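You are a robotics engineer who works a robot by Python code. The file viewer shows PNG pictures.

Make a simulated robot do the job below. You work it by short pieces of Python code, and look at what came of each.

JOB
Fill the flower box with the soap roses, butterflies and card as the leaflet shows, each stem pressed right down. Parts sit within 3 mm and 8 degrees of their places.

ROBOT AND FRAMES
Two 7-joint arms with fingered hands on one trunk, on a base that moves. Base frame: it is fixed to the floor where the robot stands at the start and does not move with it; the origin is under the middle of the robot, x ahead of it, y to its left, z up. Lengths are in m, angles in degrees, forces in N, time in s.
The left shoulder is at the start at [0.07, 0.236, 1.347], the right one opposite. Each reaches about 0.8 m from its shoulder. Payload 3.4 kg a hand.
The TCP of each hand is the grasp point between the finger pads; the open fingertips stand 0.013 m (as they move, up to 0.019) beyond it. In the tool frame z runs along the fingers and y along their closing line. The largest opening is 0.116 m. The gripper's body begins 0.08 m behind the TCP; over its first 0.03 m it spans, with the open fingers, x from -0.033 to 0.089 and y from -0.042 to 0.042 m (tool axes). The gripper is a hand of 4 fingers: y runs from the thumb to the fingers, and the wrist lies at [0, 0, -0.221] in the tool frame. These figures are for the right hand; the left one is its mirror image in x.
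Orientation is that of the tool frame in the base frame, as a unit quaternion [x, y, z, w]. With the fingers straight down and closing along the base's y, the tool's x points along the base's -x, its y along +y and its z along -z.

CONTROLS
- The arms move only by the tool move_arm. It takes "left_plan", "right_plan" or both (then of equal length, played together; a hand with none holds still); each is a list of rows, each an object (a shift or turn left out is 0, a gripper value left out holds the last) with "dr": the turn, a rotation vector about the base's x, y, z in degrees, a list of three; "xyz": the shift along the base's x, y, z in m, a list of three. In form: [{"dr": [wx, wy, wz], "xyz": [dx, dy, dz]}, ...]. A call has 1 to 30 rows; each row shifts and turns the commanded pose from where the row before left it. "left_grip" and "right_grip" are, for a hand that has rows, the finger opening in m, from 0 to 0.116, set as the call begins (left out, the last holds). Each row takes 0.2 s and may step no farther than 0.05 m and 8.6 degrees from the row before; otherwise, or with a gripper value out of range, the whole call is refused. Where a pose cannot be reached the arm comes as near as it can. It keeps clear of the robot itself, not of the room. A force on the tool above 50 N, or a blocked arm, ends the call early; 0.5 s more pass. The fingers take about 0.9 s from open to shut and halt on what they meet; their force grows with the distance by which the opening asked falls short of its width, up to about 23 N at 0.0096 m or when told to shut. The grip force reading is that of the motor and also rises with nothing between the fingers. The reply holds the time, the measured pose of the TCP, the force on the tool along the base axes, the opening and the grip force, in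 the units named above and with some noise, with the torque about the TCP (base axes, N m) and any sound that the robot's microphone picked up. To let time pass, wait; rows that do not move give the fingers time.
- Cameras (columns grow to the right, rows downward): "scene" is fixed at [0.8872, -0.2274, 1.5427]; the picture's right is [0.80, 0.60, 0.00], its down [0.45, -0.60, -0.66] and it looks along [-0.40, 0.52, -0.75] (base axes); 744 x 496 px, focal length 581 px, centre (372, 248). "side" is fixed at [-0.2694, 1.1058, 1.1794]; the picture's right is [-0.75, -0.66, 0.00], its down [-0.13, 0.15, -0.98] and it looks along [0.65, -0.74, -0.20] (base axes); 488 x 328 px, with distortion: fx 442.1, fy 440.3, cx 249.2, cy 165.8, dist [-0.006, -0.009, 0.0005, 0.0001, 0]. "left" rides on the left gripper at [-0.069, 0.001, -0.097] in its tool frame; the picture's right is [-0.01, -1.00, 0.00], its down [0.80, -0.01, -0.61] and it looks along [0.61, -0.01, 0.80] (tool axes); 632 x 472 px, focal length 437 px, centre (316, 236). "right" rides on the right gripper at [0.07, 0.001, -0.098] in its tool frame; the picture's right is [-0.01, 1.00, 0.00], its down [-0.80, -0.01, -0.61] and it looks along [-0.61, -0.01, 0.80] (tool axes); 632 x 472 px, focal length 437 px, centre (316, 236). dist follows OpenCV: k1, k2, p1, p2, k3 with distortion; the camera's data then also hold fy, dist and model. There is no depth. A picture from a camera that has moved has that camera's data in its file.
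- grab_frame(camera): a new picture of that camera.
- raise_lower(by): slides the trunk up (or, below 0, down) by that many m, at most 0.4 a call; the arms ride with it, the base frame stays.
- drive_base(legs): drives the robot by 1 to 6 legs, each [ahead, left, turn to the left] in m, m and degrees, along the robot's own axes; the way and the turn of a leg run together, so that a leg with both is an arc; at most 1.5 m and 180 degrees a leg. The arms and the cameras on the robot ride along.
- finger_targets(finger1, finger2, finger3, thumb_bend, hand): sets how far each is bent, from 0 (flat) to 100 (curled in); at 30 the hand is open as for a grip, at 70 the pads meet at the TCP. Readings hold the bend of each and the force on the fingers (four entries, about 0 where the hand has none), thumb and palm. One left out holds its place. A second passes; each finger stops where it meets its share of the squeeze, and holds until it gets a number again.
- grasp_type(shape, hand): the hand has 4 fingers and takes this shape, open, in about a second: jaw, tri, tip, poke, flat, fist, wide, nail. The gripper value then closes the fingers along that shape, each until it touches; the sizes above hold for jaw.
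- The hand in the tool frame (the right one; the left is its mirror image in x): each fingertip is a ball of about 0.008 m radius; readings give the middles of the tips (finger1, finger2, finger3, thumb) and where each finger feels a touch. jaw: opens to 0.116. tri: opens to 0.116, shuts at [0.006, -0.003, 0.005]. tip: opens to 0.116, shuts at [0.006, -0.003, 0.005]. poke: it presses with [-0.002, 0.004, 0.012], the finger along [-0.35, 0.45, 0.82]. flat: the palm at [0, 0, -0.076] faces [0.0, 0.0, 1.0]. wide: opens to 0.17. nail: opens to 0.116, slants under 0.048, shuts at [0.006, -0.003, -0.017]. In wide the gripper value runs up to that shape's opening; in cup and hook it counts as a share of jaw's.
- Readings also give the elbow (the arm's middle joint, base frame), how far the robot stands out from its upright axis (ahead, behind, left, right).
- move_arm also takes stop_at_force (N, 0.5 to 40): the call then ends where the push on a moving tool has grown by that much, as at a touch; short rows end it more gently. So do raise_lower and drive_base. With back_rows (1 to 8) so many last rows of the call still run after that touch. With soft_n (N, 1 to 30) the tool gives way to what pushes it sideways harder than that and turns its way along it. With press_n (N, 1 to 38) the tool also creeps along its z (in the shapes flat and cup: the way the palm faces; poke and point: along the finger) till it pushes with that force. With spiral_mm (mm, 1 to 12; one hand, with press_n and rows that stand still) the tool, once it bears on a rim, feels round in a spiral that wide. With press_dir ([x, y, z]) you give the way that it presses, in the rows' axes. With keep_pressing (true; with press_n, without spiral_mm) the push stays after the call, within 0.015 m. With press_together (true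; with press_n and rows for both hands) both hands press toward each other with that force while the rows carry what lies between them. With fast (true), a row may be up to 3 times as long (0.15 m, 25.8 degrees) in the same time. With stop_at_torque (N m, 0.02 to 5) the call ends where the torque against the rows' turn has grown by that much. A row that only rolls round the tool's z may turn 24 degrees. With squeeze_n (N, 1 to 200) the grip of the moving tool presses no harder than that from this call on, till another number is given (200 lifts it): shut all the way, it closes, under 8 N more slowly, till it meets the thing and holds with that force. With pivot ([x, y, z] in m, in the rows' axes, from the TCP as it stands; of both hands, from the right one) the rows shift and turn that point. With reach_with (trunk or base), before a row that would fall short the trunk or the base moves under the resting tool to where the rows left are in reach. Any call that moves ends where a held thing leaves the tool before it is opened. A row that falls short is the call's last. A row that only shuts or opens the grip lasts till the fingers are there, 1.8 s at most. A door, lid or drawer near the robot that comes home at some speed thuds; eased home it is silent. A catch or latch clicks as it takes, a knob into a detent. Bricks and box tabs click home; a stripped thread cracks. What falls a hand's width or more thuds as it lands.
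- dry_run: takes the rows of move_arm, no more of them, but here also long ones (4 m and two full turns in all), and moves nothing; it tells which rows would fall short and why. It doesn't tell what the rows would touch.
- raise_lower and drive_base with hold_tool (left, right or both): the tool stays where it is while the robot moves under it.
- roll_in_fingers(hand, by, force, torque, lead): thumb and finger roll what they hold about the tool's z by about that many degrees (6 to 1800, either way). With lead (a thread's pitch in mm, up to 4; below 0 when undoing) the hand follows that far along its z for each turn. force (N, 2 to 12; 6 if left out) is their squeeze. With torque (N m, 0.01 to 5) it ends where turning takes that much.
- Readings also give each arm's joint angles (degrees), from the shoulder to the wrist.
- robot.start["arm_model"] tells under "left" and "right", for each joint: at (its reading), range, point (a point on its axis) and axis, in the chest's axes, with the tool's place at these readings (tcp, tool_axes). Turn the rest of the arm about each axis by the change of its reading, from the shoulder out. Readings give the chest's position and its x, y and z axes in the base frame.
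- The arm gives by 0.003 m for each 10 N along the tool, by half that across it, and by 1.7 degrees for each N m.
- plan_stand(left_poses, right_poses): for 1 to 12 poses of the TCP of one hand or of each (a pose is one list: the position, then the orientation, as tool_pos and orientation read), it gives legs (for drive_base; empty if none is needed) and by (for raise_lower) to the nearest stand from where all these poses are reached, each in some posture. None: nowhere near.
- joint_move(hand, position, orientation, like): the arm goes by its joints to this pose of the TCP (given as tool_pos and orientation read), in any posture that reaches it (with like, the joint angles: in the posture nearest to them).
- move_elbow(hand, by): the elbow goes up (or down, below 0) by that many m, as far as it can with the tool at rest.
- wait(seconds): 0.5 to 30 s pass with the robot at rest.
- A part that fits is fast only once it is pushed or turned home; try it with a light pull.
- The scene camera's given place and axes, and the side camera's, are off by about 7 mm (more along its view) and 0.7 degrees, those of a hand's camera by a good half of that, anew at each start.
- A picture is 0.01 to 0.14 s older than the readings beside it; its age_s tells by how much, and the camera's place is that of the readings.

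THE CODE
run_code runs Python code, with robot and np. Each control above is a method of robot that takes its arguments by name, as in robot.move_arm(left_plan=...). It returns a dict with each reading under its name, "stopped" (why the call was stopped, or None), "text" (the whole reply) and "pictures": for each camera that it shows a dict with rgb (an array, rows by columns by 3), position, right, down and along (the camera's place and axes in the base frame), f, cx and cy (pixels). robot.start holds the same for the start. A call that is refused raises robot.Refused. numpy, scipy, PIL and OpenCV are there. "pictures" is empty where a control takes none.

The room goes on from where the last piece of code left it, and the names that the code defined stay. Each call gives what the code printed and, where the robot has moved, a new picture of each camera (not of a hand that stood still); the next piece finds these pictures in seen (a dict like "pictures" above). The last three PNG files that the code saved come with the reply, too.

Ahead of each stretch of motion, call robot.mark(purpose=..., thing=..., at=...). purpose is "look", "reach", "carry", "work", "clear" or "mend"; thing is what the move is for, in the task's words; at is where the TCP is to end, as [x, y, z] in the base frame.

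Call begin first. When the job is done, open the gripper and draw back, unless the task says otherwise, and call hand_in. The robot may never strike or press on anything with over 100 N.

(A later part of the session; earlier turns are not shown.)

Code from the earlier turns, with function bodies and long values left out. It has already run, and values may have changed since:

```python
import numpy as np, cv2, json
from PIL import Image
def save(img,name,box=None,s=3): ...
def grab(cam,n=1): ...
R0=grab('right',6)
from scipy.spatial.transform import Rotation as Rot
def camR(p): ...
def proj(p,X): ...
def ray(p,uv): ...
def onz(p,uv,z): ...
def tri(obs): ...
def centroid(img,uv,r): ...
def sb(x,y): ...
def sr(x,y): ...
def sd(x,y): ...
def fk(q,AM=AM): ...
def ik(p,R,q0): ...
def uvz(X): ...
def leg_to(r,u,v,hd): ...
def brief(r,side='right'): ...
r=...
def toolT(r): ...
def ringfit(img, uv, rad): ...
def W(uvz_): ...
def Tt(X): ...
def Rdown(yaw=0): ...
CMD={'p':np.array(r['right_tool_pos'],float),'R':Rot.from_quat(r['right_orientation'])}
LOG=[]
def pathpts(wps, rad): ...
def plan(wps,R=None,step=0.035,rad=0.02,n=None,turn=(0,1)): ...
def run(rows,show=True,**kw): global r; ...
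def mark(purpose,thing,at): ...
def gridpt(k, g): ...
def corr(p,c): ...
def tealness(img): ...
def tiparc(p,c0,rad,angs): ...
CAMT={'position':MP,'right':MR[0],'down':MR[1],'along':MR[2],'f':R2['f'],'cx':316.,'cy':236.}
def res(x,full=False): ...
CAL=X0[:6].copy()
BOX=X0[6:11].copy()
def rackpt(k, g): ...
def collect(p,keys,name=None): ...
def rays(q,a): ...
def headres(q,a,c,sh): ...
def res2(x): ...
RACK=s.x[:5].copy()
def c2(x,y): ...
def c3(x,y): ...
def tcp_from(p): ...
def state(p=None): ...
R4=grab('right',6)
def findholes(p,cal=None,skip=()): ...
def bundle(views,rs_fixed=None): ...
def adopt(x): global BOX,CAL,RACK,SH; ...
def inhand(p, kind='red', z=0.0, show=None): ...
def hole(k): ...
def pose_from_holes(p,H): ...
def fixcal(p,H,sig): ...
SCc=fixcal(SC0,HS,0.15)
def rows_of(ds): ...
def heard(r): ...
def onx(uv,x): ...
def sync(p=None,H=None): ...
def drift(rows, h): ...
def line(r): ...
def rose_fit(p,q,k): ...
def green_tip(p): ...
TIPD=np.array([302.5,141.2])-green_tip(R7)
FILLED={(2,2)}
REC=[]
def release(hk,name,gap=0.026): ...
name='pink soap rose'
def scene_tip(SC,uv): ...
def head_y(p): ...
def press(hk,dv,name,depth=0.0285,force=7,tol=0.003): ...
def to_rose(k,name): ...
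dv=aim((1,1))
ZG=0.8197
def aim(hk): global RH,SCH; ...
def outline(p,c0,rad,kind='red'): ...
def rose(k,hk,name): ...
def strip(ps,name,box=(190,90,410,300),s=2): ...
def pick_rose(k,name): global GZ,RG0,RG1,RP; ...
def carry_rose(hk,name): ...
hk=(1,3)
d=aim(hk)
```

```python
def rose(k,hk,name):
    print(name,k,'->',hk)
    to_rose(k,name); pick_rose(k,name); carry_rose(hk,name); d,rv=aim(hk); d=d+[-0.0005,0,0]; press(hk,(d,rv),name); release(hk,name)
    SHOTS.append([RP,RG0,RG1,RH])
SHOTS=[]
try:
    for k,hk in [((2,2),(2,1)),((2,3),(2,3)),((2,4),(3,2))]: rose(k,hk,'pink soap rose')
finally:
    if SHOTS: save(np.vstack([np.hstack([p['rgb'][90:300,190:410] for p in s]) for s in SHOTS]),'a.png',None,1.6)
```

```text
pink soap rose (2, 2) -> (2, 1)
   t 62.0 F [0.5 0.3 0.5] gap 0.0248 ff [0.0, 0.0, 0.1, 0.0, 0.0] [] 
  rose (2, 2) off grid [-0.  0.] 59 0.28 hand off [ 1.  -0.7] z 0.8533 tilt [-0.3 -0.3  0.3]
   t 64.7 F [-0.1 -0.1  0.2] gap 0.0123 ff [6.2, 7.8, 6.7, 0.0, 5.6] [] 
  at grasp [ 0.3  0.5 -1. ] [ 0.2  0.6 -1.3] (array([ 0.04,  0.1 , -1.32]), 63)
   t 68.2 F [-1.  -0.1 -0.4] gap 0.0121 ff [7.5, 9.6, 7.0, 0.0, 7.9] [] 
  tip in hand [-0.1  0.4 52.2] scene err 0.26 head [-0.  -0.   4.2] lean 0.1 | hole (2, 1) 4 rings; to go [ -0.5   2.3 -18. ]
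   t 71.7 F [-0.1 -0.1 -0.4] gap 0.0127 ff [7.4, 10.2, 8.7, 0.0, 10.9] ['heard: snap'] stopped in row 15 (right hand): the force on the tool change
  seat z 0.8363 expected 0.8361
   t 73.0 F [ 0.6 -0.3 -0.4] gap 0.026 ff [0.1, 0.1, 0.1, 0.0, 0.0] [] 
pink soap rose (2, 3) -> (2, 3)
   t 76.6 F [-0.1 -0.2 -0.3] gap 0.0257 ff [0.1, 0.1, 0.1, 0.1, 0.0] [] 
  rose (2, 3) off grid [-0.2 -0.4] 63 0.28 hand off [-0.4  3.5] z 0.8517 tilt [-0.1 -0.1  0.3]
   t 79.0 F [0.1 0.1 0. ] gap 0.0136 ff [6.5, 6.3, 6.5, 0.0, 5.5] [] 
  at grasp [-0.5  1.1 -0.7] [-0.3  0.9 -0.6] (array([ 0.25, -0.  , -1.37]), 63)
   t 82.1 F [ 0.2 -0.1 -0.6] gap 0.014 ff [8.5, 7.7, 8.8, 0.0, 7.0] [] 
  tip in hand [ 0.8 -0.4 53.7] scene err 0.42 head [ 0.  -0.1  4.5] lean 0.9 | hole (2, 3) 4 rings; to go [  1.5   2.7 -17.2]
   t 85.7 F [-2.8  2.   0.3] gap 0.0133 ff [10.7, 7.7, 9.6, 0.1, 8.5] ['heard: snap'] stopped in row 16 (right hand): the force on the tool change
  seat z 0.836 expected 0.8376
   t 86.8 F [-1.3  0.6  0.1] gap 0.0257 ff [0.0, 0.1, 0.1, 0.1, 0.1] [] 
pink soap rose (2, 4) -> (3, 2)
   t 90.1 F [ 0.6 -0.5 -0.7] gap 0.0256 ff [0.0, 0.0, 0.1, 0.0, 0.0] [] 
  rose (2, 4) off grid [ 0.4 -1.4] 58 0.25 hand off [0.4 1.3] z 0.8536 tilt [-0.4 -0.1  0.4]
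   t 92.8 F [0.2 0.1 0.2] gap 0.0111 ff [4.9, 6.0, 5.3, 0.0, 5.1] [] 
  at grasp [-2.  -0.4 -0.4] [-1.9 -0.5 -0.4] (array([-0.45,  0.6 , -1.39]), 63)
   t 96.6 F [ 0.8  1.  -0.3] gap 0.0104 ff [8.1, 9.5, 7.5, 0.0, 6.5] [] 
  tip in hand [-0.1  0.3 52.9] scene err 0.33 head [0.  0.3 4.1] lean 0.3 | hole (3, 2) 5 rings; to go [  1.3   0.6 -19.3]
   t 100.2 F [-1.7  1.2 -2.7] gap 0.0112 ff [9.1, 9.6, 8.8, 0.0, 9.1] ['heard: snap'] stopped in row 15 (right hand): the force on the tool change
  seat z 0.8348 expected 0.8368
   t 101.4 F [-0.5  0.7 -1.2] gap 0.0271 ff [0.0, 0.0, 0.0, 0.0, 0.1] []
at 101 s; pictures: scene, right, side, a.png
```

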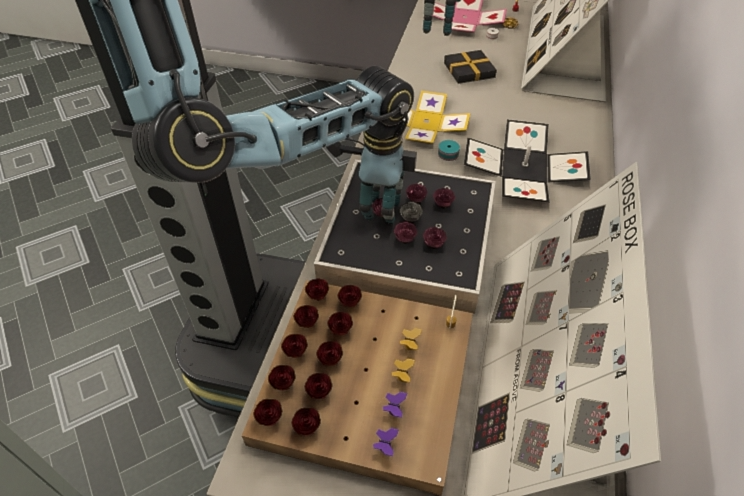

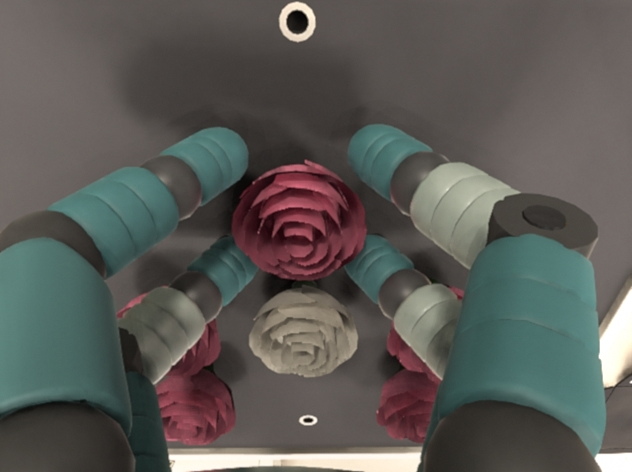

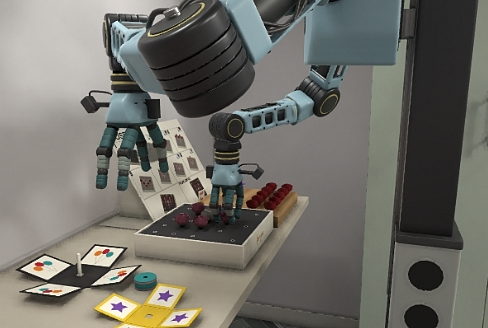

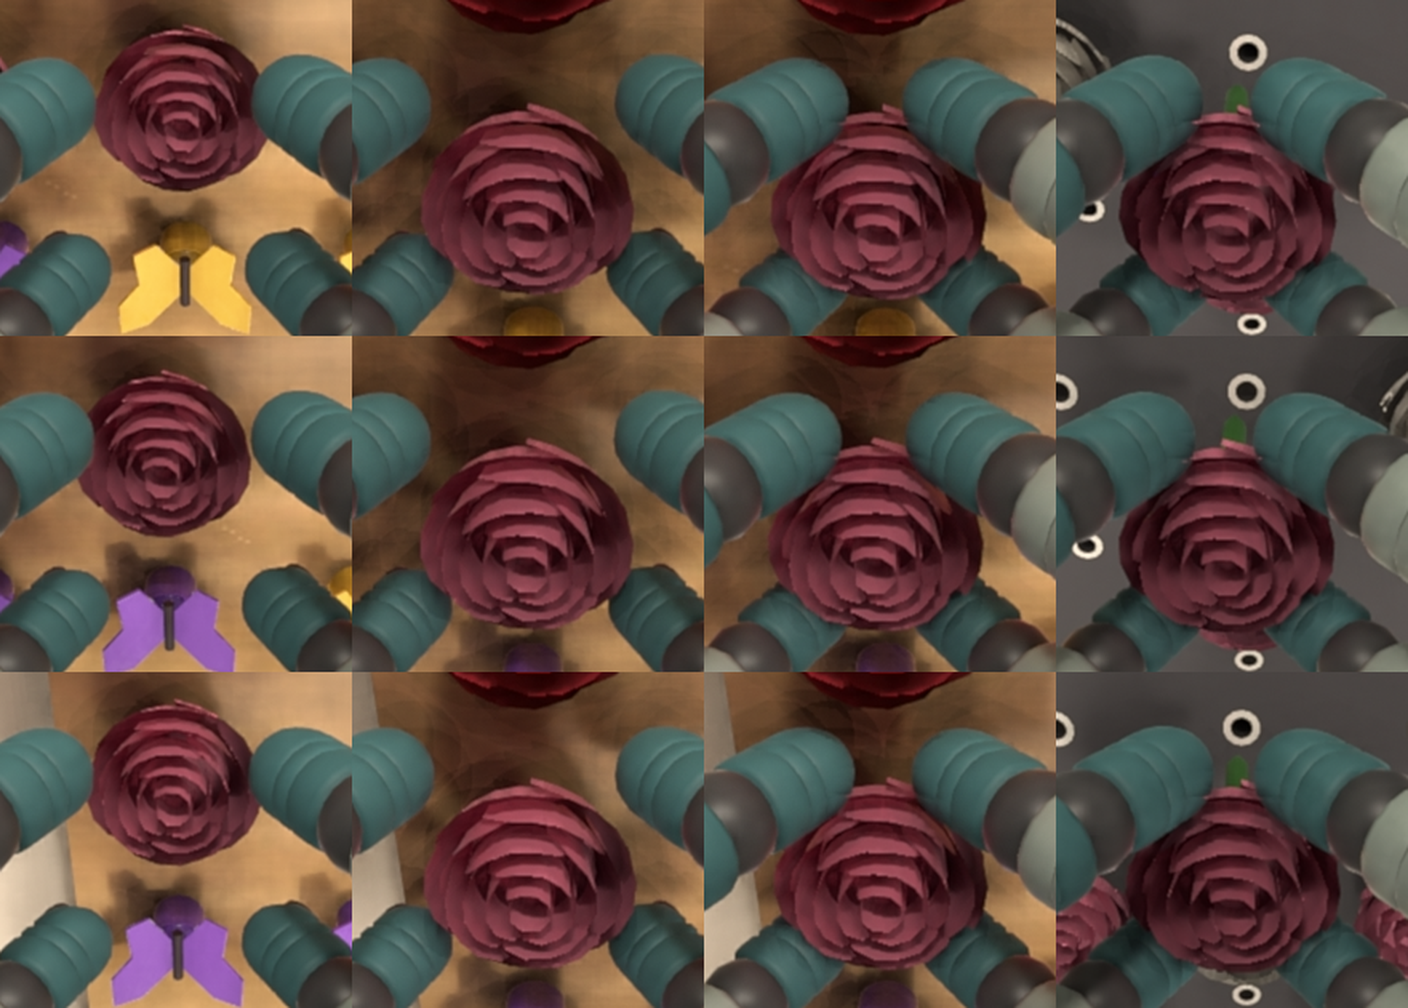

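```python
ZG=0.8206; SHOTS=[]; n0=len(LOG)
try:
    for k,hk in [((1,0),(1,2)),((1,1),(0,1)),((1,2),(0,3))]: rose(k,hk,'red soap rose')
finally:
    print('elbow v min',min(Tt(x['right_elbow'])[1] for x in LOG[n0:]).round(3))
    if SHOTS: save(np.vstack([np.hstack([p['rgb'][90:300,190:410] for p in s]) for s in SHOTS]),'a.png',None,1.6)
```

```text
red soap rose (1, 0) -> (1, 2)
   t 103.5 F [1.  0.6 0.3] gap 0.0272 ff [0.0, 0.1, 0.0, 0.0, 0.0] [] 
  rose (1, 0) off grid [0.5 1. ] 61 0.19 hand off [-0.   0.2] z 0.8555 tilt [ 0.1 -0.3  0.2]
   t 106.1 F [0.1 0.  0.2] gap 0.0136 ff [9.3, 3.3, 9.1, 0.0, 2.2] [] 
  at grasp [-1.6 -1.5  0.2] [-1.9 -1.7  0.3] (array([-0.08,  0.69,  0.18]), 66)
   t 109.4 F [ 0.2 -0.2  0. ] gap 0.0135 ff [9.2, 3.7, 9.2, 0.0, 2.9] [] 
  tip in hand [-0.4  0.4 53.6] scene err 0.05 head [-0.  -0.4  2.3] lean 0.8 | hole (1, 2) 3 rings; to go [  0.1   1.5 -16.2]
   t 112.8 F [ 1.7 -0.2 -0.7] gap 0.0135 ff [10.3, 4.9, 10.3, 0.0, 3.0] ['heard: snap'] stopped in row 15 (right hand): the force on the tool change
  seat z 0.8378 expected 0.8375
   t 114.0 F [ 0.7  0.1 -0.3] gap 0.0261 ff [0.0, 0.1, 0.0, 0.0, 0.0] [] 
red soap rose (1, 1) -> (0, 1)
   t 117.3 F [-0.1  0.2  0. ] gap 0.026 ff [0.1, 0.1, 0.0, 0.0, 0.0] [] 
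  rose (1, 1) off grid [-0.6 -1.1] 61 0.26 hand off [-0.6 -0.5] z 0.8524 tilt [-0.2 -0.3  0.1]
   t 119.8 F [ 0.1  0.  -0.2] gap 0.0128 ff [9.2, 3.7, 8.9, 0.0, 2.7] [] 
  at grasp [0.2 1.6 0.8] [0.1 1.5 0.6] (array([-0.37, -0.4 ,  0.84]), 66)
   t 123.1 F [0.7 0.4 0.3] gap 0.0124 ff [8.9, 3.7, 9.3, 0.0, 3.4] [] 
  tip in hand [-0.2 -0.9 54.5] scene err 0.05 head [-0.  -0.3  2.2] lean 0.9 | hole (0, 1) 4 rings; to go [  0.9   1.3 -16.6]
   t 126.5 F [-0.9 -0.3  0. ] gap 0.013 ff [10.7, 4.7, 9.8, 0.1, 4.2] ['heard: snap'] stopped in row 15 (right hand): the force on the tool change
  seat z 0.8355 expected 0.8384
   t 128.4 F [-0.2 -0.  -0.1] gap 0.026 ff [0.0, 0.1, 0.0, 0.0, 0.0] [] 
red soap rose (1, 2) -> (0, 3)
   t 132.7 F [-0.2 -0.1  0. ] gap 0.0259 ff [0.0, 0.1, 0.0, 0.1, 0.0] [] 
  rose (1, 2) off grid [ 0.4 -1.1] 60 0.25 hand off [0.3 1.3] z 0.8541 tilt [-0.2 -0.2  0.1]
   t 135.3 F [ 0.2 -0.  -0.1] gap 0.0139 ff [6.9, 6.5, 7.0, 0.0, 5.5] [] 
  at grasp [-1.2  1.3 -0.9] [-1.3  1.2 -1. ] (array([-0.87, -0.23,  0.21]), 64)
   t 139.2 F [-0.  -0.1 -0.5] gap 0.0132 ff [7.9, 7.2, 8.9, 0.0, 6.9] [] 
  tip in hand [-0.1 -1.1 53.4] scene err 0.26 head [0.  0.  3.7] lean 1.6 | hole (0, 3) 3 rings; to go [  1.   -0.7 -18. ]
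   t 142.6 F [-0.9  1.7  1.4] gap 0.0141 ff [9.5, 8.2, 10.1, 0.1, 7.3] ['heard: snap'] stopped in row 14 (right hand): the force on the tool change
  seat z 0.837 expected 0.8374
   t 143.8 F [0.  0.6 0.8] gap 0.0253 ff [0.0, 0.1, 0.0, 0.0, 0.0] [] 
elbow v min -0.257
at 144 s; pictures: scene, right, side, a.png
```

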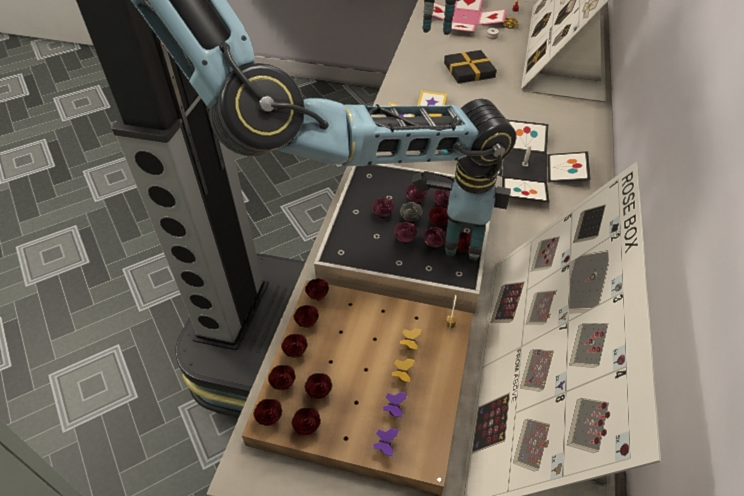

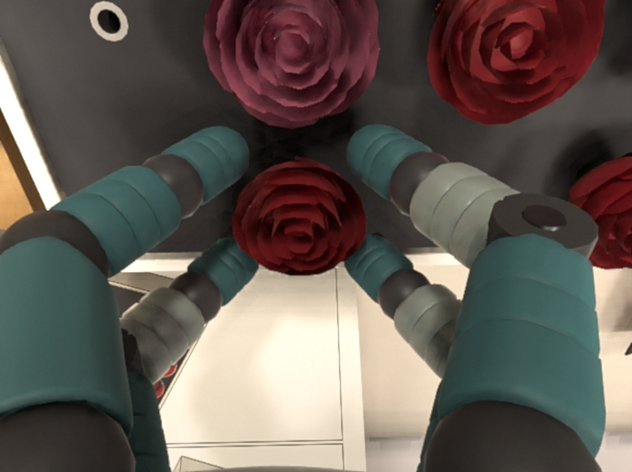

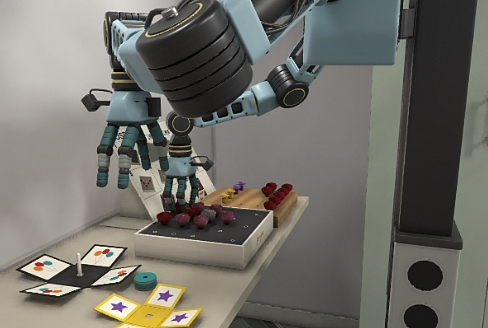

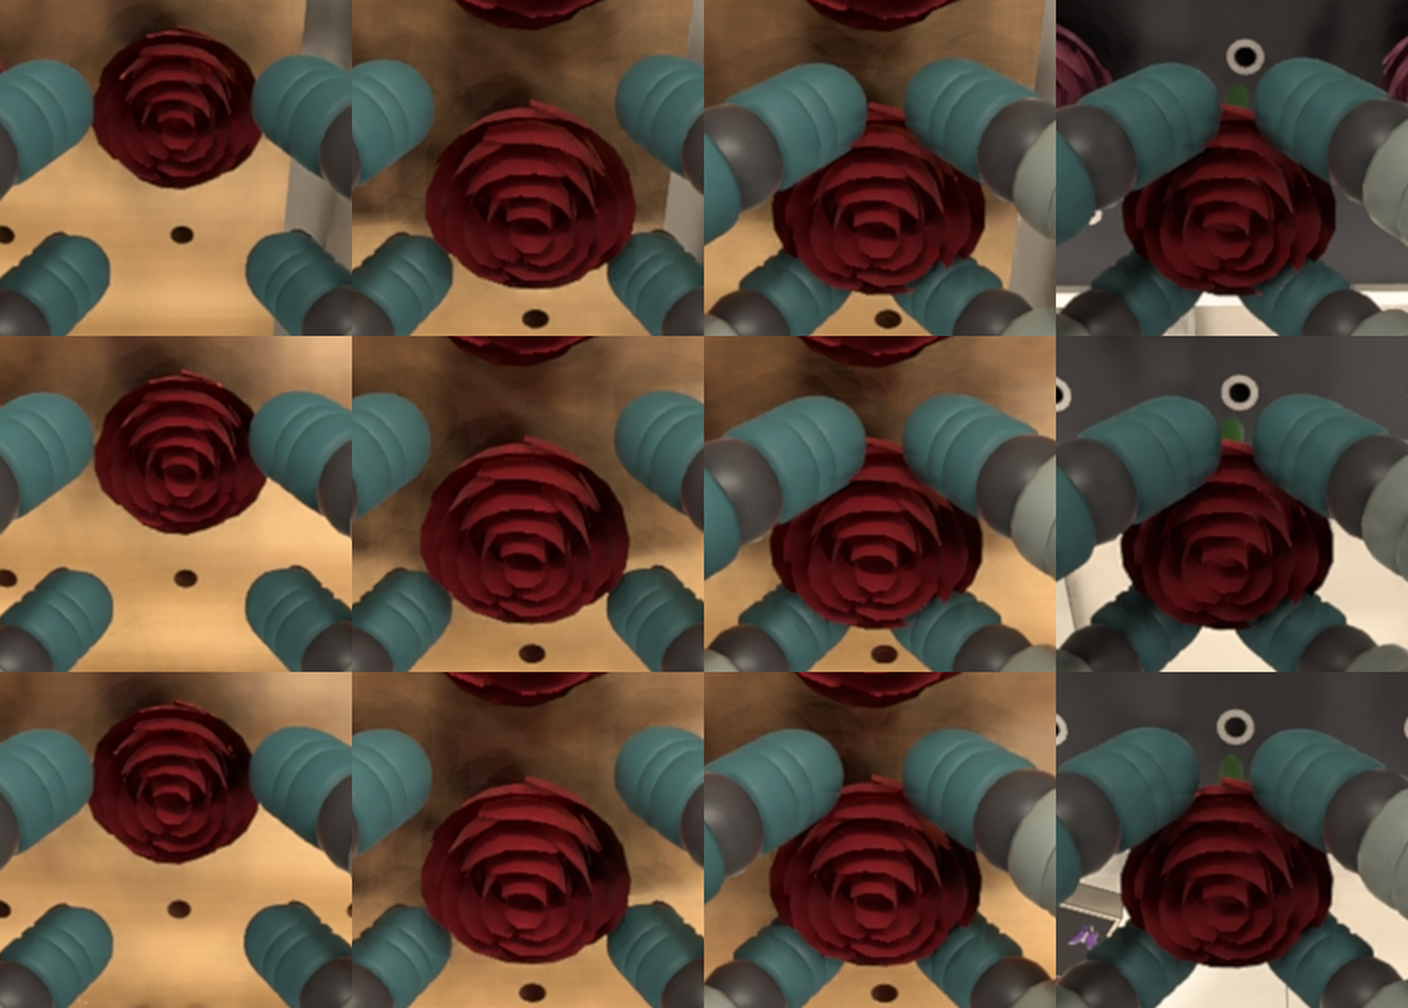

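```python
ZG=0.8196; SHOTS=[]; n0=len(LOG)
try:
    for k,hk in [((1,3),(1,0)),((1,4),(1,4))]: rose(k,hk,'red soap rose')
finally:
    print('elbow v min',min(Tt(x['right_elbow'])[1] for x in LOG[n0:]).round(3), r['right_joint angles'], r['trunk travel left (down, up)'])
    if SHOTS: save(np.vstack([np.hstack([p['rgb'][90:300,190:410] for p in s]) for s in SHOTS]),'a.png',None,1.6)
```

```text
red soap rose (1, 3) -> (1, 0)
   t 147.5 F [ 0.  -0.2  0.2] gap 0.0254 ff [0.1, 0.0, 0.1, 0.0, 0.0] [] 
  rose (1, 3) off grid [-1.  -0.5] 60 0.23 hand off [ 0.7 -0.5] z 0.8524 tilt [-0.  -0.1  0.5]
   t 149.9 F [-0.1 -0.   0. ] gap 0.0124 ff [5.8, 9.3, 4.5, 0.1, 5.6] [] 
  at grasp [0.5 0.1 1.2] [0.4 0.  1. ] (array([-0.03, -0.08,  0.02]), 65)
   t 155.3 F [-0.4  0.4  0.4] gap 0.0124 ff [8.1, 10.5, 8.4, 0.0, 7.1] [] 
  tip in hand [-0.6  0.4 55.5] scene err None head [ 0.  -0.   3.4] lean 0.9 | hole (1, 0) 1 rings; to go [ -0.1  -0.  -16.7]
   t 158.8 F [-0.3 -1.5  2. ] gap 0.0128 ff [7.9, 10.8, 8.2, 0.0, 8.8] ['heard: snap'] stopped in row 15 (right hand): the force on the tool change
  seat z 0.8373 expected 0.8394
   t 160.1 F [-0.3 -0.3  0.2] gap 0.0257 ff [0.0, 0.2, 0.0, 0.0, 0.0] [] 
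red soap rose (1, 4) -> (1, 4)
   t 164.4 F [ 0.1 -0.4 -0.1] gap 0.0254 ff [0.1, 0.0, 0.1, 0.0, 0.0] [] 
  rose (1, 4) off grid [1.2 0.2] 58 0.25 hand off [0.6 0.7] z 0.852 tilt [-0.4 -0.2  0.5]
   t 167.0 F [ 0.  -0.3  0.2] gap 0.0126 ff [4.1, 5.3, 4.2, 0.1, 4.9] [] 
  at grasp [-3.2 -1.8 -0.1] [-3.3 -1.9 -0.1] (array([-0.86,  0.42, -0.64]), 64)
   t 170.3 F [ 0.6  0.1 -0.2] gap 0.0123 ff [7.4, 9.1, 7.7, 0.0, 7.7] [] 
  tip in hand [-0.8 -0.4 53.8] scene err 0.44 head [0.  0.3 3.8] lean 1.3 | hole (1, 4) 1 rings; to go [  2.2   2.7 -17.8]
   t 173.8 F [ 0.2 -1.7  0.9] gap 0.0117 ff [6.7, 10.7, 9.0, 0.0, 11.7] ['heard: snap'] stopped in row 15 (right hand): the force on the tool change
  seat z 0.8373 expected 0.8378
   t 174.9 F [-0.1 -0.9 -0.3] gap 0.0287 ff [0.0, 0.1, 0.1, 0.0, 0.0] [] 
elbow v min -0.265 [25.3, 33.4, -51.4, 82.1, 43.3, -77.4, -55.0] [-0.854, 0.086]
at 175 s; pictures: scene, right, side, a.png
```

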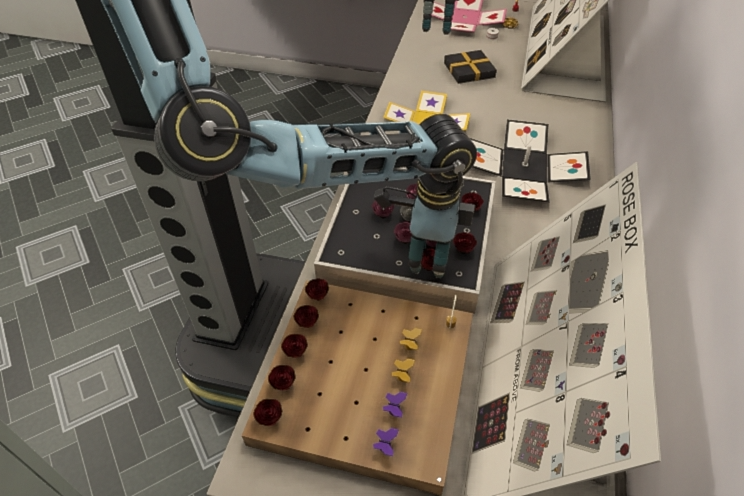

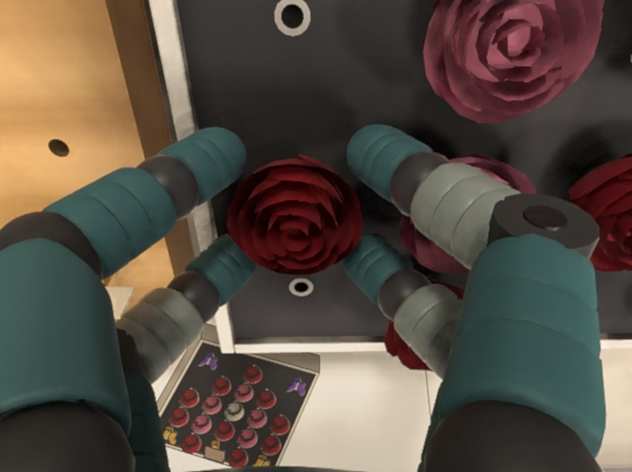

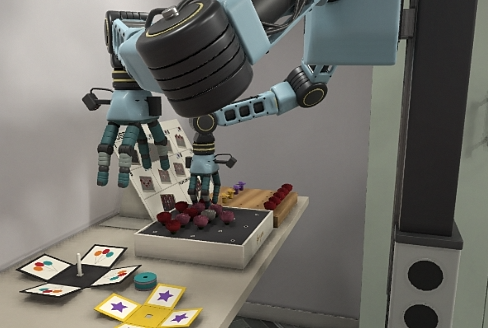

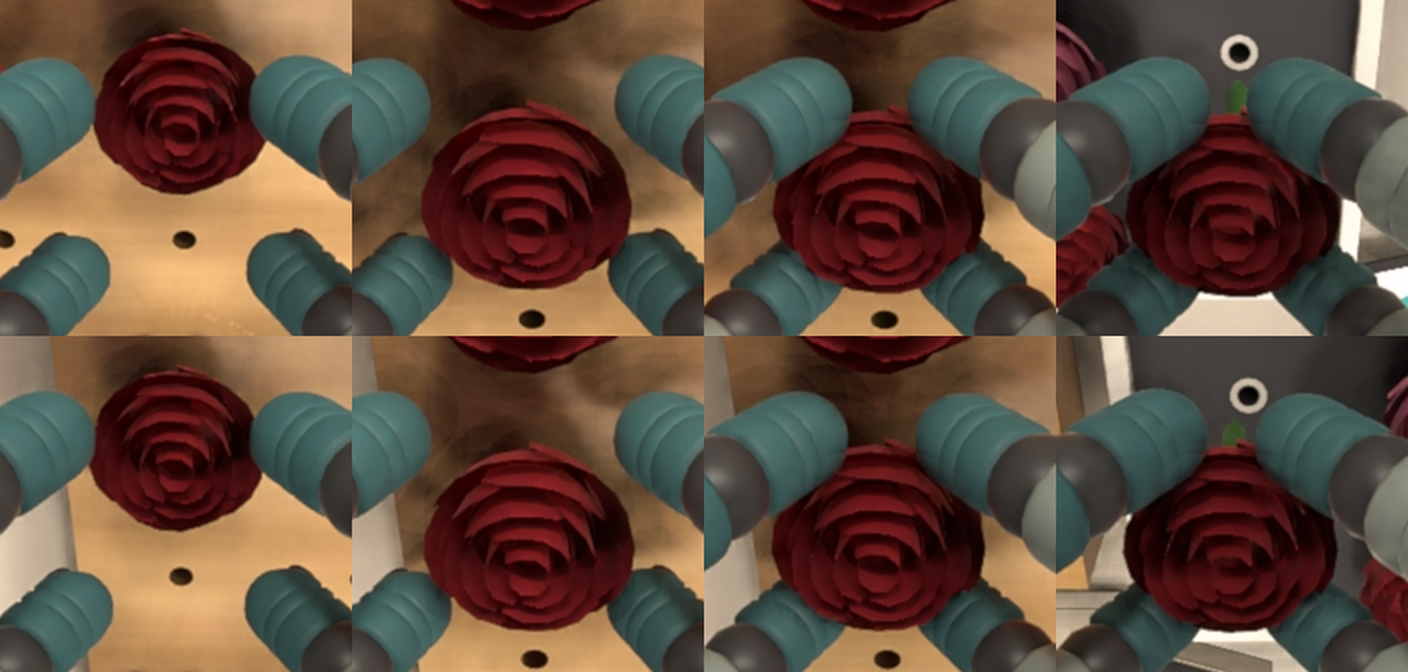

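```python
def aim(hk):
    global RH,SCH
    p=grab('right',4); RH=p; H=findholes(p,skip=FILLED); p,q,P,Rm=sync(p,H)
    tp=green_tip(p); assert tp is not None and hk in H,(tp,H.keys())
    qt=corr(CAMT,CAL); SCH=grab('scene',5)
    st=scene_tip(SCH,proj(SCc,P+Rm@onz(qt,tp+TIPD,0.054))[0]); z=0.0535; e=None
    if st is not None:
        zs=np.arange(0.049,0.060,0.0001); es=[np.linalg.norm(proj(SCc,P+Rm@onz(qt,tp+TIPD,a))[0]-st) for a in zs]; e=min(es)
        if e<1.2: z=0.7*(zs[np.argmin(es)]+0.0003)+0.3*z
    t=onz(qt,tp+TIPD,z); tip=Tt(P+Rm@t); h=Tt(onz(q,H[hk],BOX[2]))
    hc=np.mean(r['right_fingertips'],0)*[0,0.6,1]
    ax=Rm@(t-hc); ax/=np.linalg.norm(ax); rv=np.cross(ax,[0,0,-1.]); lean=np.degrees(np.linalg.norm(rv))
    rv=rv*(0 if lean<1.5 else 0.8)
    d=h-Tt(P+Rot.from_rotvec(rv).apply(Rm@t))
    print('  tip in hand',(t*1000).round(1),'scene err',None if e is None else round(e,2),'head',(hc*1000).round(1),'lean',round(lean,1),'| hole',hk,len(H),'rings; to go',(d*1000).round(1))
    assert np.linalg.norm(t[:2])<0.005 and np.linalg.norm(d[:2])<0.006
    return d,np.degrees(rv)
SHOTS=[]; n0=len(LOG)
try:
    for k,hk in [((0,0),(2,0)),((0,1),(2,4)),((0,2),(3,1))]: rose(k,hk,'red soap rose')
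finally:
    print('elbow v min',min(Tt(x['right_elbow'])[1] for x in LOG[n0:]).round(3), r['right_joint angles'], r['trunk travel left (down, up)'])
    if SHOTS: save(np.vstack([np.hstack([p['rgb'][90:300,190:410] for p in s]) for s in SHOTS]),'a.png',None,1.6)
```

```text
red soap rose (0, 0) -> (2, 0)
   t 177.9 F [-0.3 -0.5 -0.4] gap 0.0277 ff [0.0, 0.0, 0.0, 0.1, 0.1] [] 
  rose (0, 0) off grid [-0.6  0.8] 60 0.27 hand off [-0.   0.7] z 0.852 tilt [-0.1 -0.1  0.3]
   t 180.6 F [-0.1 -0.1  0. ] gap 0.0142 ff [6.8, 5.4, 6.2, 0.0, 5.1] [] 
  at grasp [ 0.9 -1.5 -0.5] [ 1.  -1.8 -0.5] (array([ 0.9 ,  0.75, -0.56]), 68)
   t 184.6 F [-0.4 -0.1 -1.5] gap 0.015 ff [8.1, 6.6, 8.1, 0.0, 6.6] [] 
  tip in hand [ 1.7  0.  53.5] scene err None head [0.  0.  3.7] lean 1.9 | hole (2, 0) 2 rings; to go [ -0.6   1.4 -17. ]
   t 188.1 F [-2.7  0.5 -1.6] gap 0.0145 ff [8.1, 6.8, 7.9, 0.1, 7.8] ['heard: snap'] stopped in row 15 (right hand): the force on the tool change
  seat z 0.8363 expected 0.8375
   t 189.5 F [-0.6  0.5 -0.1] gap 0.0253 ff [0.1, 0.0, 0.0, 0.0, 0.1] [] 
red soap rose (0, 1) -> (2, 4)
   t 192.8 F [-0.  -0.3 -0.6] gap 0.0255 ff [0.0, 0.0, 0.1, 0.0, 0.0] [] 
  rose (0, 1) off grid [-0.5 -0. ] 59 0.26 hand off [0.1 0.2] z 0.8537 tilt [-0.  -0.2  0.3]
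   t 196.3 F [0.1 0.  0.2] gap 0.011 ff [7.2, 5.6, 7.5, 0.0, 4.9] [] 
  at grasp [-0.5 -1.4  0.1] [-0.7 -1.4 -0.1] (array([ 0.4 ,  1.52, -0.05]), 66)
   t 199.1 F [ 0.2 -0.8  0.2] gap 0.0103 ff [9.7, 6.6, 10.0, 0.1, 6.0] [] 
  tip in hand [ 1.2  0.9 53.9] scene err 0.22 head [-0.   0.5  3.8] lean 1.4 | hole (2, 4) 2 rings; to go [  0.8   1.3 -17.9]
   t 202.5 F [-1.2 -2.2  0.7] gap 0.0104 ff [11.5, 6.8, 11.5, 0.1, 7.0] ['heard: snap'] stopped in row 14 (right hand): the force on the tool change
  seat z 0.8371 expected 0.8379
   t 203.5 F [-1.2 -0.9  0.1] gap 0.0278 ff [0.1, 0.1, 0.0, 0.0, 0.0] [] 
red soap rose (0, 2) -> (3, 1)
   t 205.9 F [ 0.4  0.  -0.4] gap 0.0269 ff [0.1, 0.1, 0.0, 0.0, 0.0] [] 
  rose (0, 2) off grid [-1.  -0.4] 60 0.27 hand off [1.9 0.2] z 0.853 tilt [-0.1 -0.1  0.4]
   t 209.4 F [-0.2 -0.1 -0.2] gap 0.0137 ff [5.8, 6.5, 5.2, 0.1, 5.8] [] 
  at grasp [ 0.2 -0.3 -0.4] [ 0.2 -0.4 -0.4] (array([-0.45, -0.01, -0.79]), 63)
   t 212.9 F [-0.8 -1.  -0.6] gap 0.0126 ff [7.8, 7.5, 8.3, 0.0, 5.9] [] 
  tip in hand [-0.  -0.6 53. ] scene err 0.43 head [-0.   0.3  3.8] lean 1.3 | hole (3, 1) 2 rings; to go [  0.8   2.4 -18.3]
   t 216.2 F [-2.6 -1.6 -2. ] gap 0.0126 ff [8.9, 7.0, 9.4, 0.1, 6.8] ['heard: snap'] stopped in row 14 (right hand): the force on the tool change
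  seat z 0.8356 expected 0.837
   t 217.3 F [-1.1 -0.3 -0.4] gap 0.0281 ff [0.1, 0.1, 0.1, 0.1, 0.0] [] 
elbow v min -0.265 [18.9, 22.1, -62.6, 95.2, 27.7, -84.5, -31.7] [-0.854, 0.086]
at 217 s; pictures: scene, right, side, a.png
```

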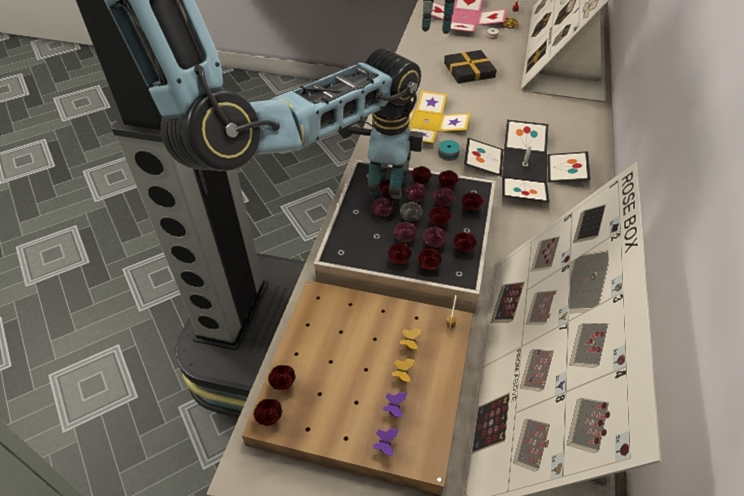

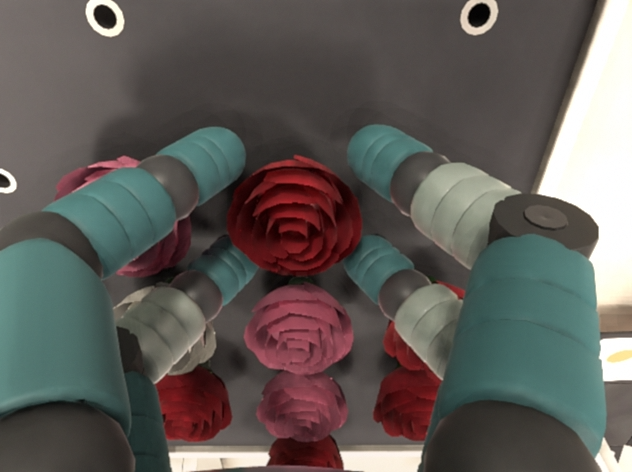

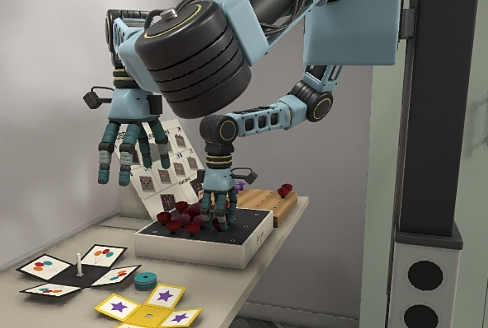

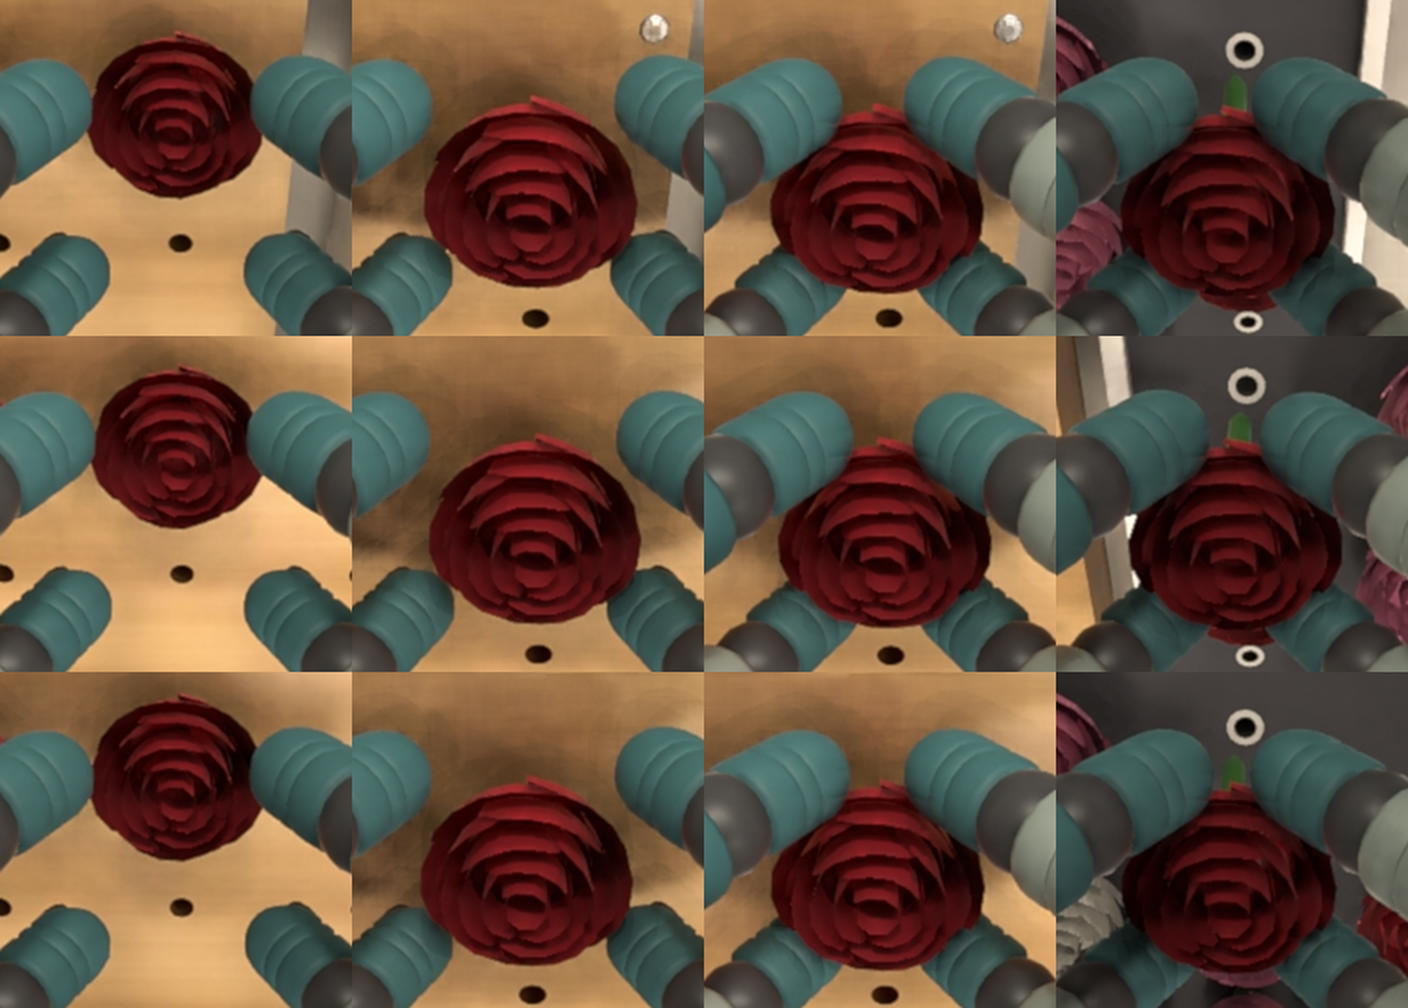

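```python
SH2=SHOTS; SHOTS=[]; n0=len(LOG)
try:
    for k,hk in [((0,3),(3,3)),((0,4),(4,2))]: rose(k,hk,'red soap rose')
finally:
    print('elbow v min',min(Tt(x['right_elbow'])[1] for x in LOG[n0:]).round(3), r['right_joint angles'], r['trunk travel left (down, up)'])
    if SHOTS: save(np.vstack([np.hstack([p['rgb'][90:300,190:410] for p in s]) for s in SHOTS]),'a.png',None,1.6)
    save(SHOTS[0][0]['rgb'],'b.png',None,2)
```

```text
red soap rose (0, 3) -> (3, 3)
   t 220.9 F [-0.7 -0.   0.8] gap 0.0274 ff [0.0, 0.0, 0.0, 0.0, 0.0] [] 
  rose (0, 3) off grid [-1.  -1.3] 61 0.22 hand off [1.5 0.4] z 0.8542 tilt [-0.2 -0.3  0.3]
   t 223.5 F [-0.1 -0.2  0.1] gap 0.0134 ff [6.6, 5.7, 6.3, 0.1, 5.7] [] 
  at grasp [ 1.5  1.6 -0.3] [ 1.3  1.8 -0.5] (array([ 0.8 , -0.7 , -1.43]), 65)
   t 226.7 F [ 0.2 -0.3 -0.2] gap 0.0124 ff [7.7, 7.3, 8.7, 0.0, 7.4] [] 
  tip in hand [ 1.7 -0.3 52. ] scene err 0.43 head [-0.   0.4  4.1] lean 2.1 | hole (3, 3) 1 rings; to go [ -0.7  -0.5 -18.9]
   t 230.3 F [-2.   1.6 -2.3] gap 0.0124 ff [8.7, 7.9, 9.5, 0.0, 8.3] ['heard: snap'] stopped in row 16 (right hand): the force on the tool change
  seat z 0.8353 expected 0.8359
   t 231.9 F [-0.1  0.3 -0.6] gap 0.0276 ff [0.1, 0.0, 0.0, 0.0, 0.0] [] 
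red soap rose (0, 4) -> (4, 2)
   t 235.1 F [-0.5  0.2 -0.7] gap 0.0276 ff [0.1, 0.1, 0.0, 0.1, 0.1] [] 
  rose (0, 4) off grid [0.1 0.4] 60 0.25 hand off [1.1 0. ] z 0.853 tilt [-0.2 -0.2  0.4]
   t 238.3 F [ 0.1  0.  -0.1] gap 0.0144 ff [5.5, 6.1, 5.9, 0.0, 5.2] [] 
  at grasp [-1.2 -1.1  0.2] [-0.9 -1.6  0.5] (array([-1.29,  0.11, -0.58]), 63)
   t 242.3 F [-0.6 -0.1  0.3] gap 0.0141 ff [8.4, 7.1, 8.2, 0.0, 7.5] [] 
  tip in hand [ 0.5  1.  52.5] scene err 0.32 head [-0.   0.   4.1] lean 1.3 | hole (4, 2) 3 rings; to go [  2.    1.2 -19.6]
   t 245.7 F [-1.4  2.2 -1.9] gap 0.013 ff [8.7, 8.2, 8.3, 0.1, 8.4] ['heard: snap'] stopped in row 15 (right hand): the force on the tool change
  seat z 0.8365 expected 0.8365
   t 246.9 F [-0.   0.9 -0.6] gap 0.0266 ff [0.0, 0.1, 0.0, 0.0, 0.1] [] 
elbow v min -0.271 [10.1, 34.2, -60.4, 108.3, 26.3, -82.6, -30.6] [-0.854, 0.086]
at 247 s; pictures: scene, right, side, a.png, b.png
```

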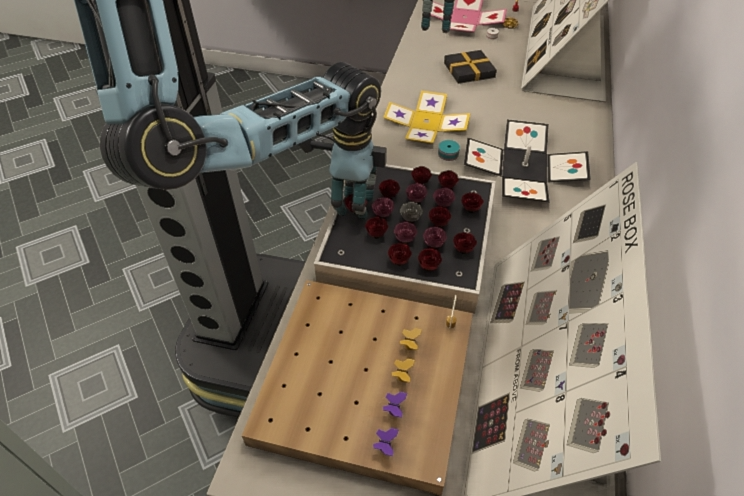

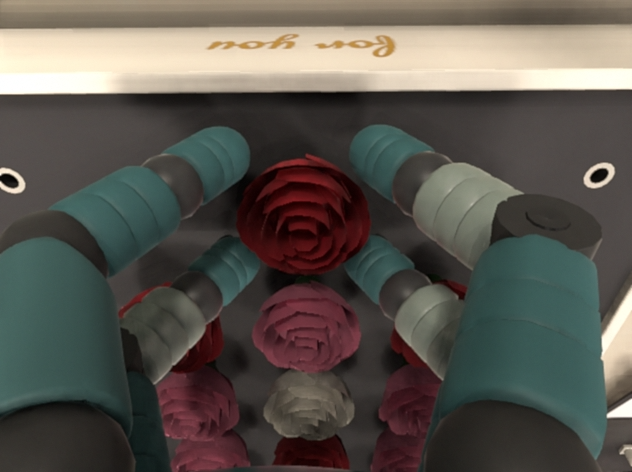

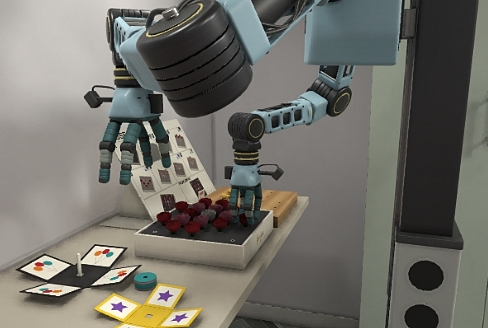

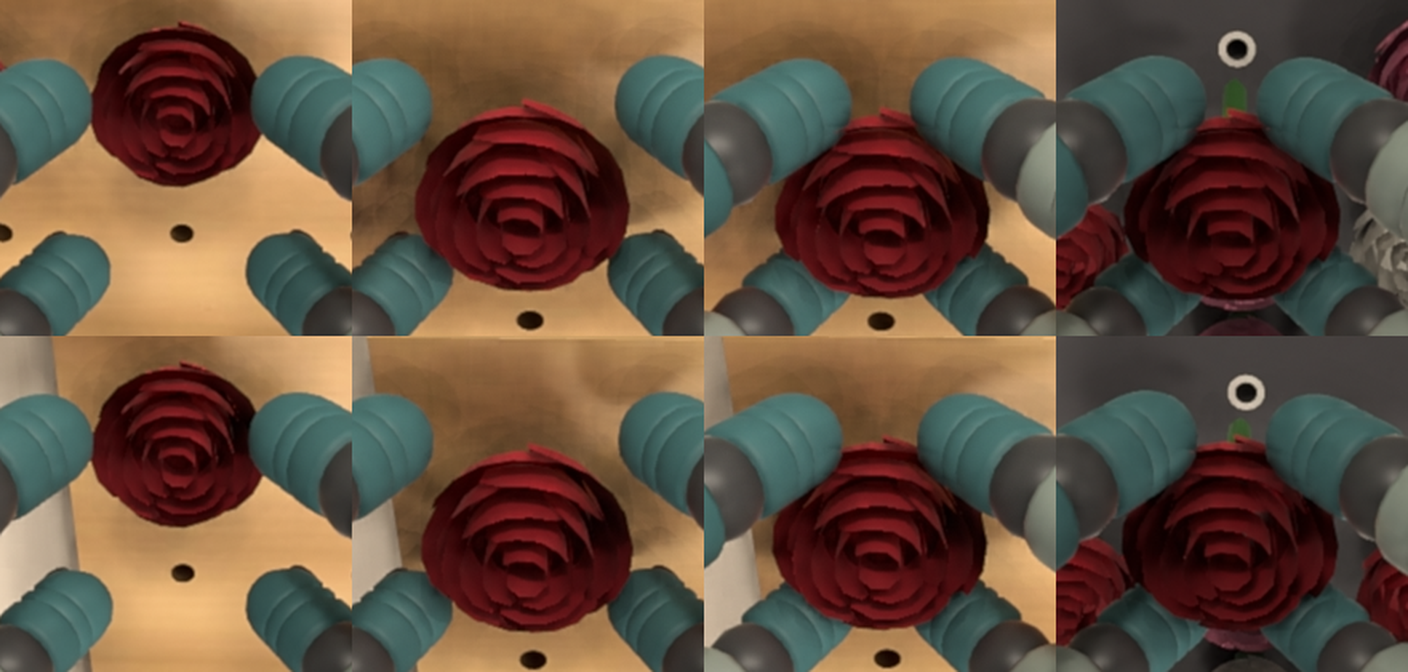

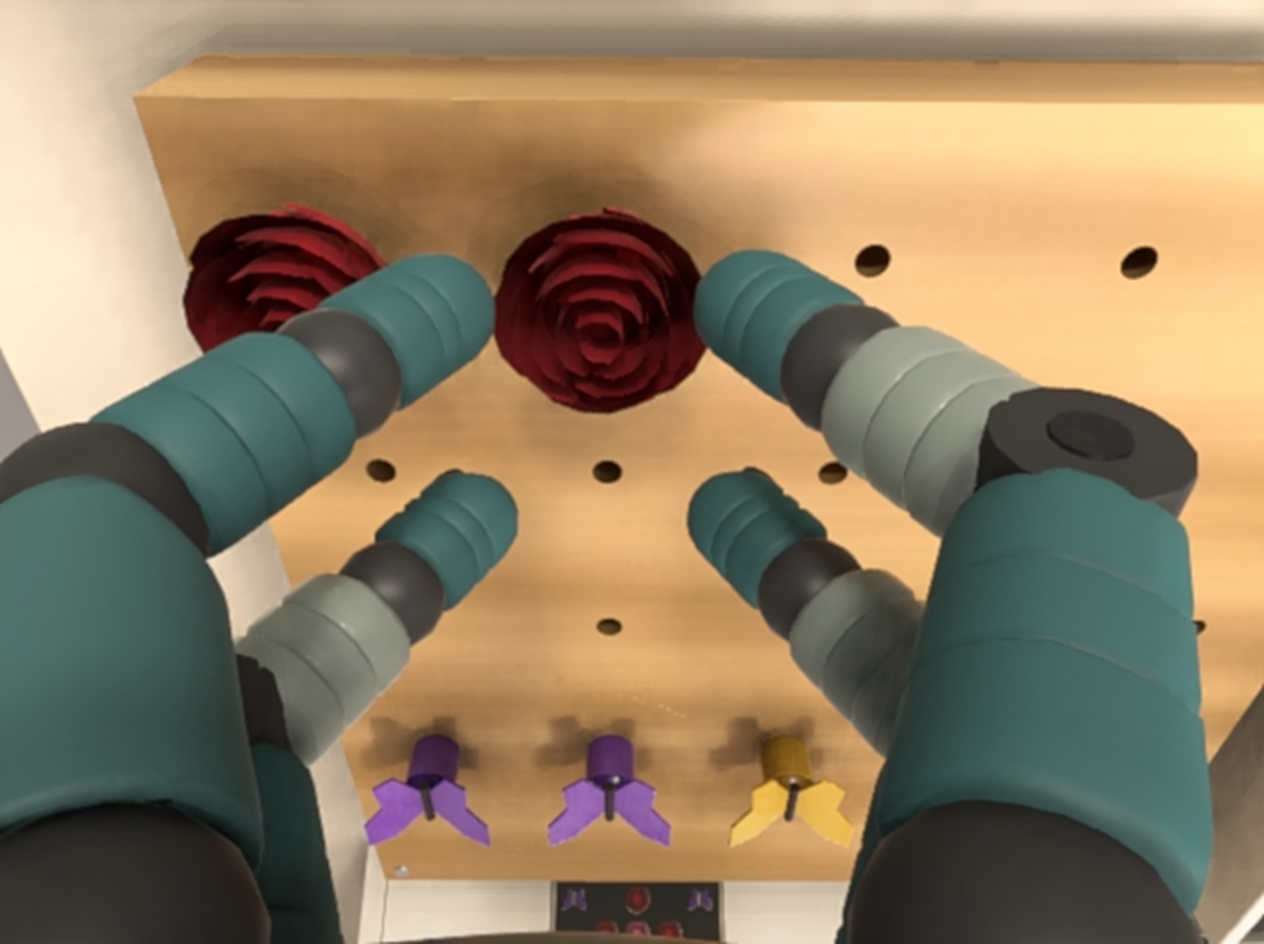

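```python
A=SHOTS[0][0]; A2=SHOTS[0][1]
save(A['rgb'],'a.png',(170,345,440,472),6)
save(R4['rgb'],'b.png',(0,100,230,230),7)
SC=grab('scene',10); SD=grab('side',10)
im1=np.array(Image.fromarray(SC['rgb'][285:465,360:470]).resize((660,1080),Image.LANCZOS))
im2=np.array(Image.fromarray(R0['rgb'][200:308,340:450]).resize((1100,1080),Image.LANCZOS))
Image.fromarray(np.hstack([im1,im2])).save('c.png')
```

```text
at 247 s; pictures: a.png, b.png, c.png
```

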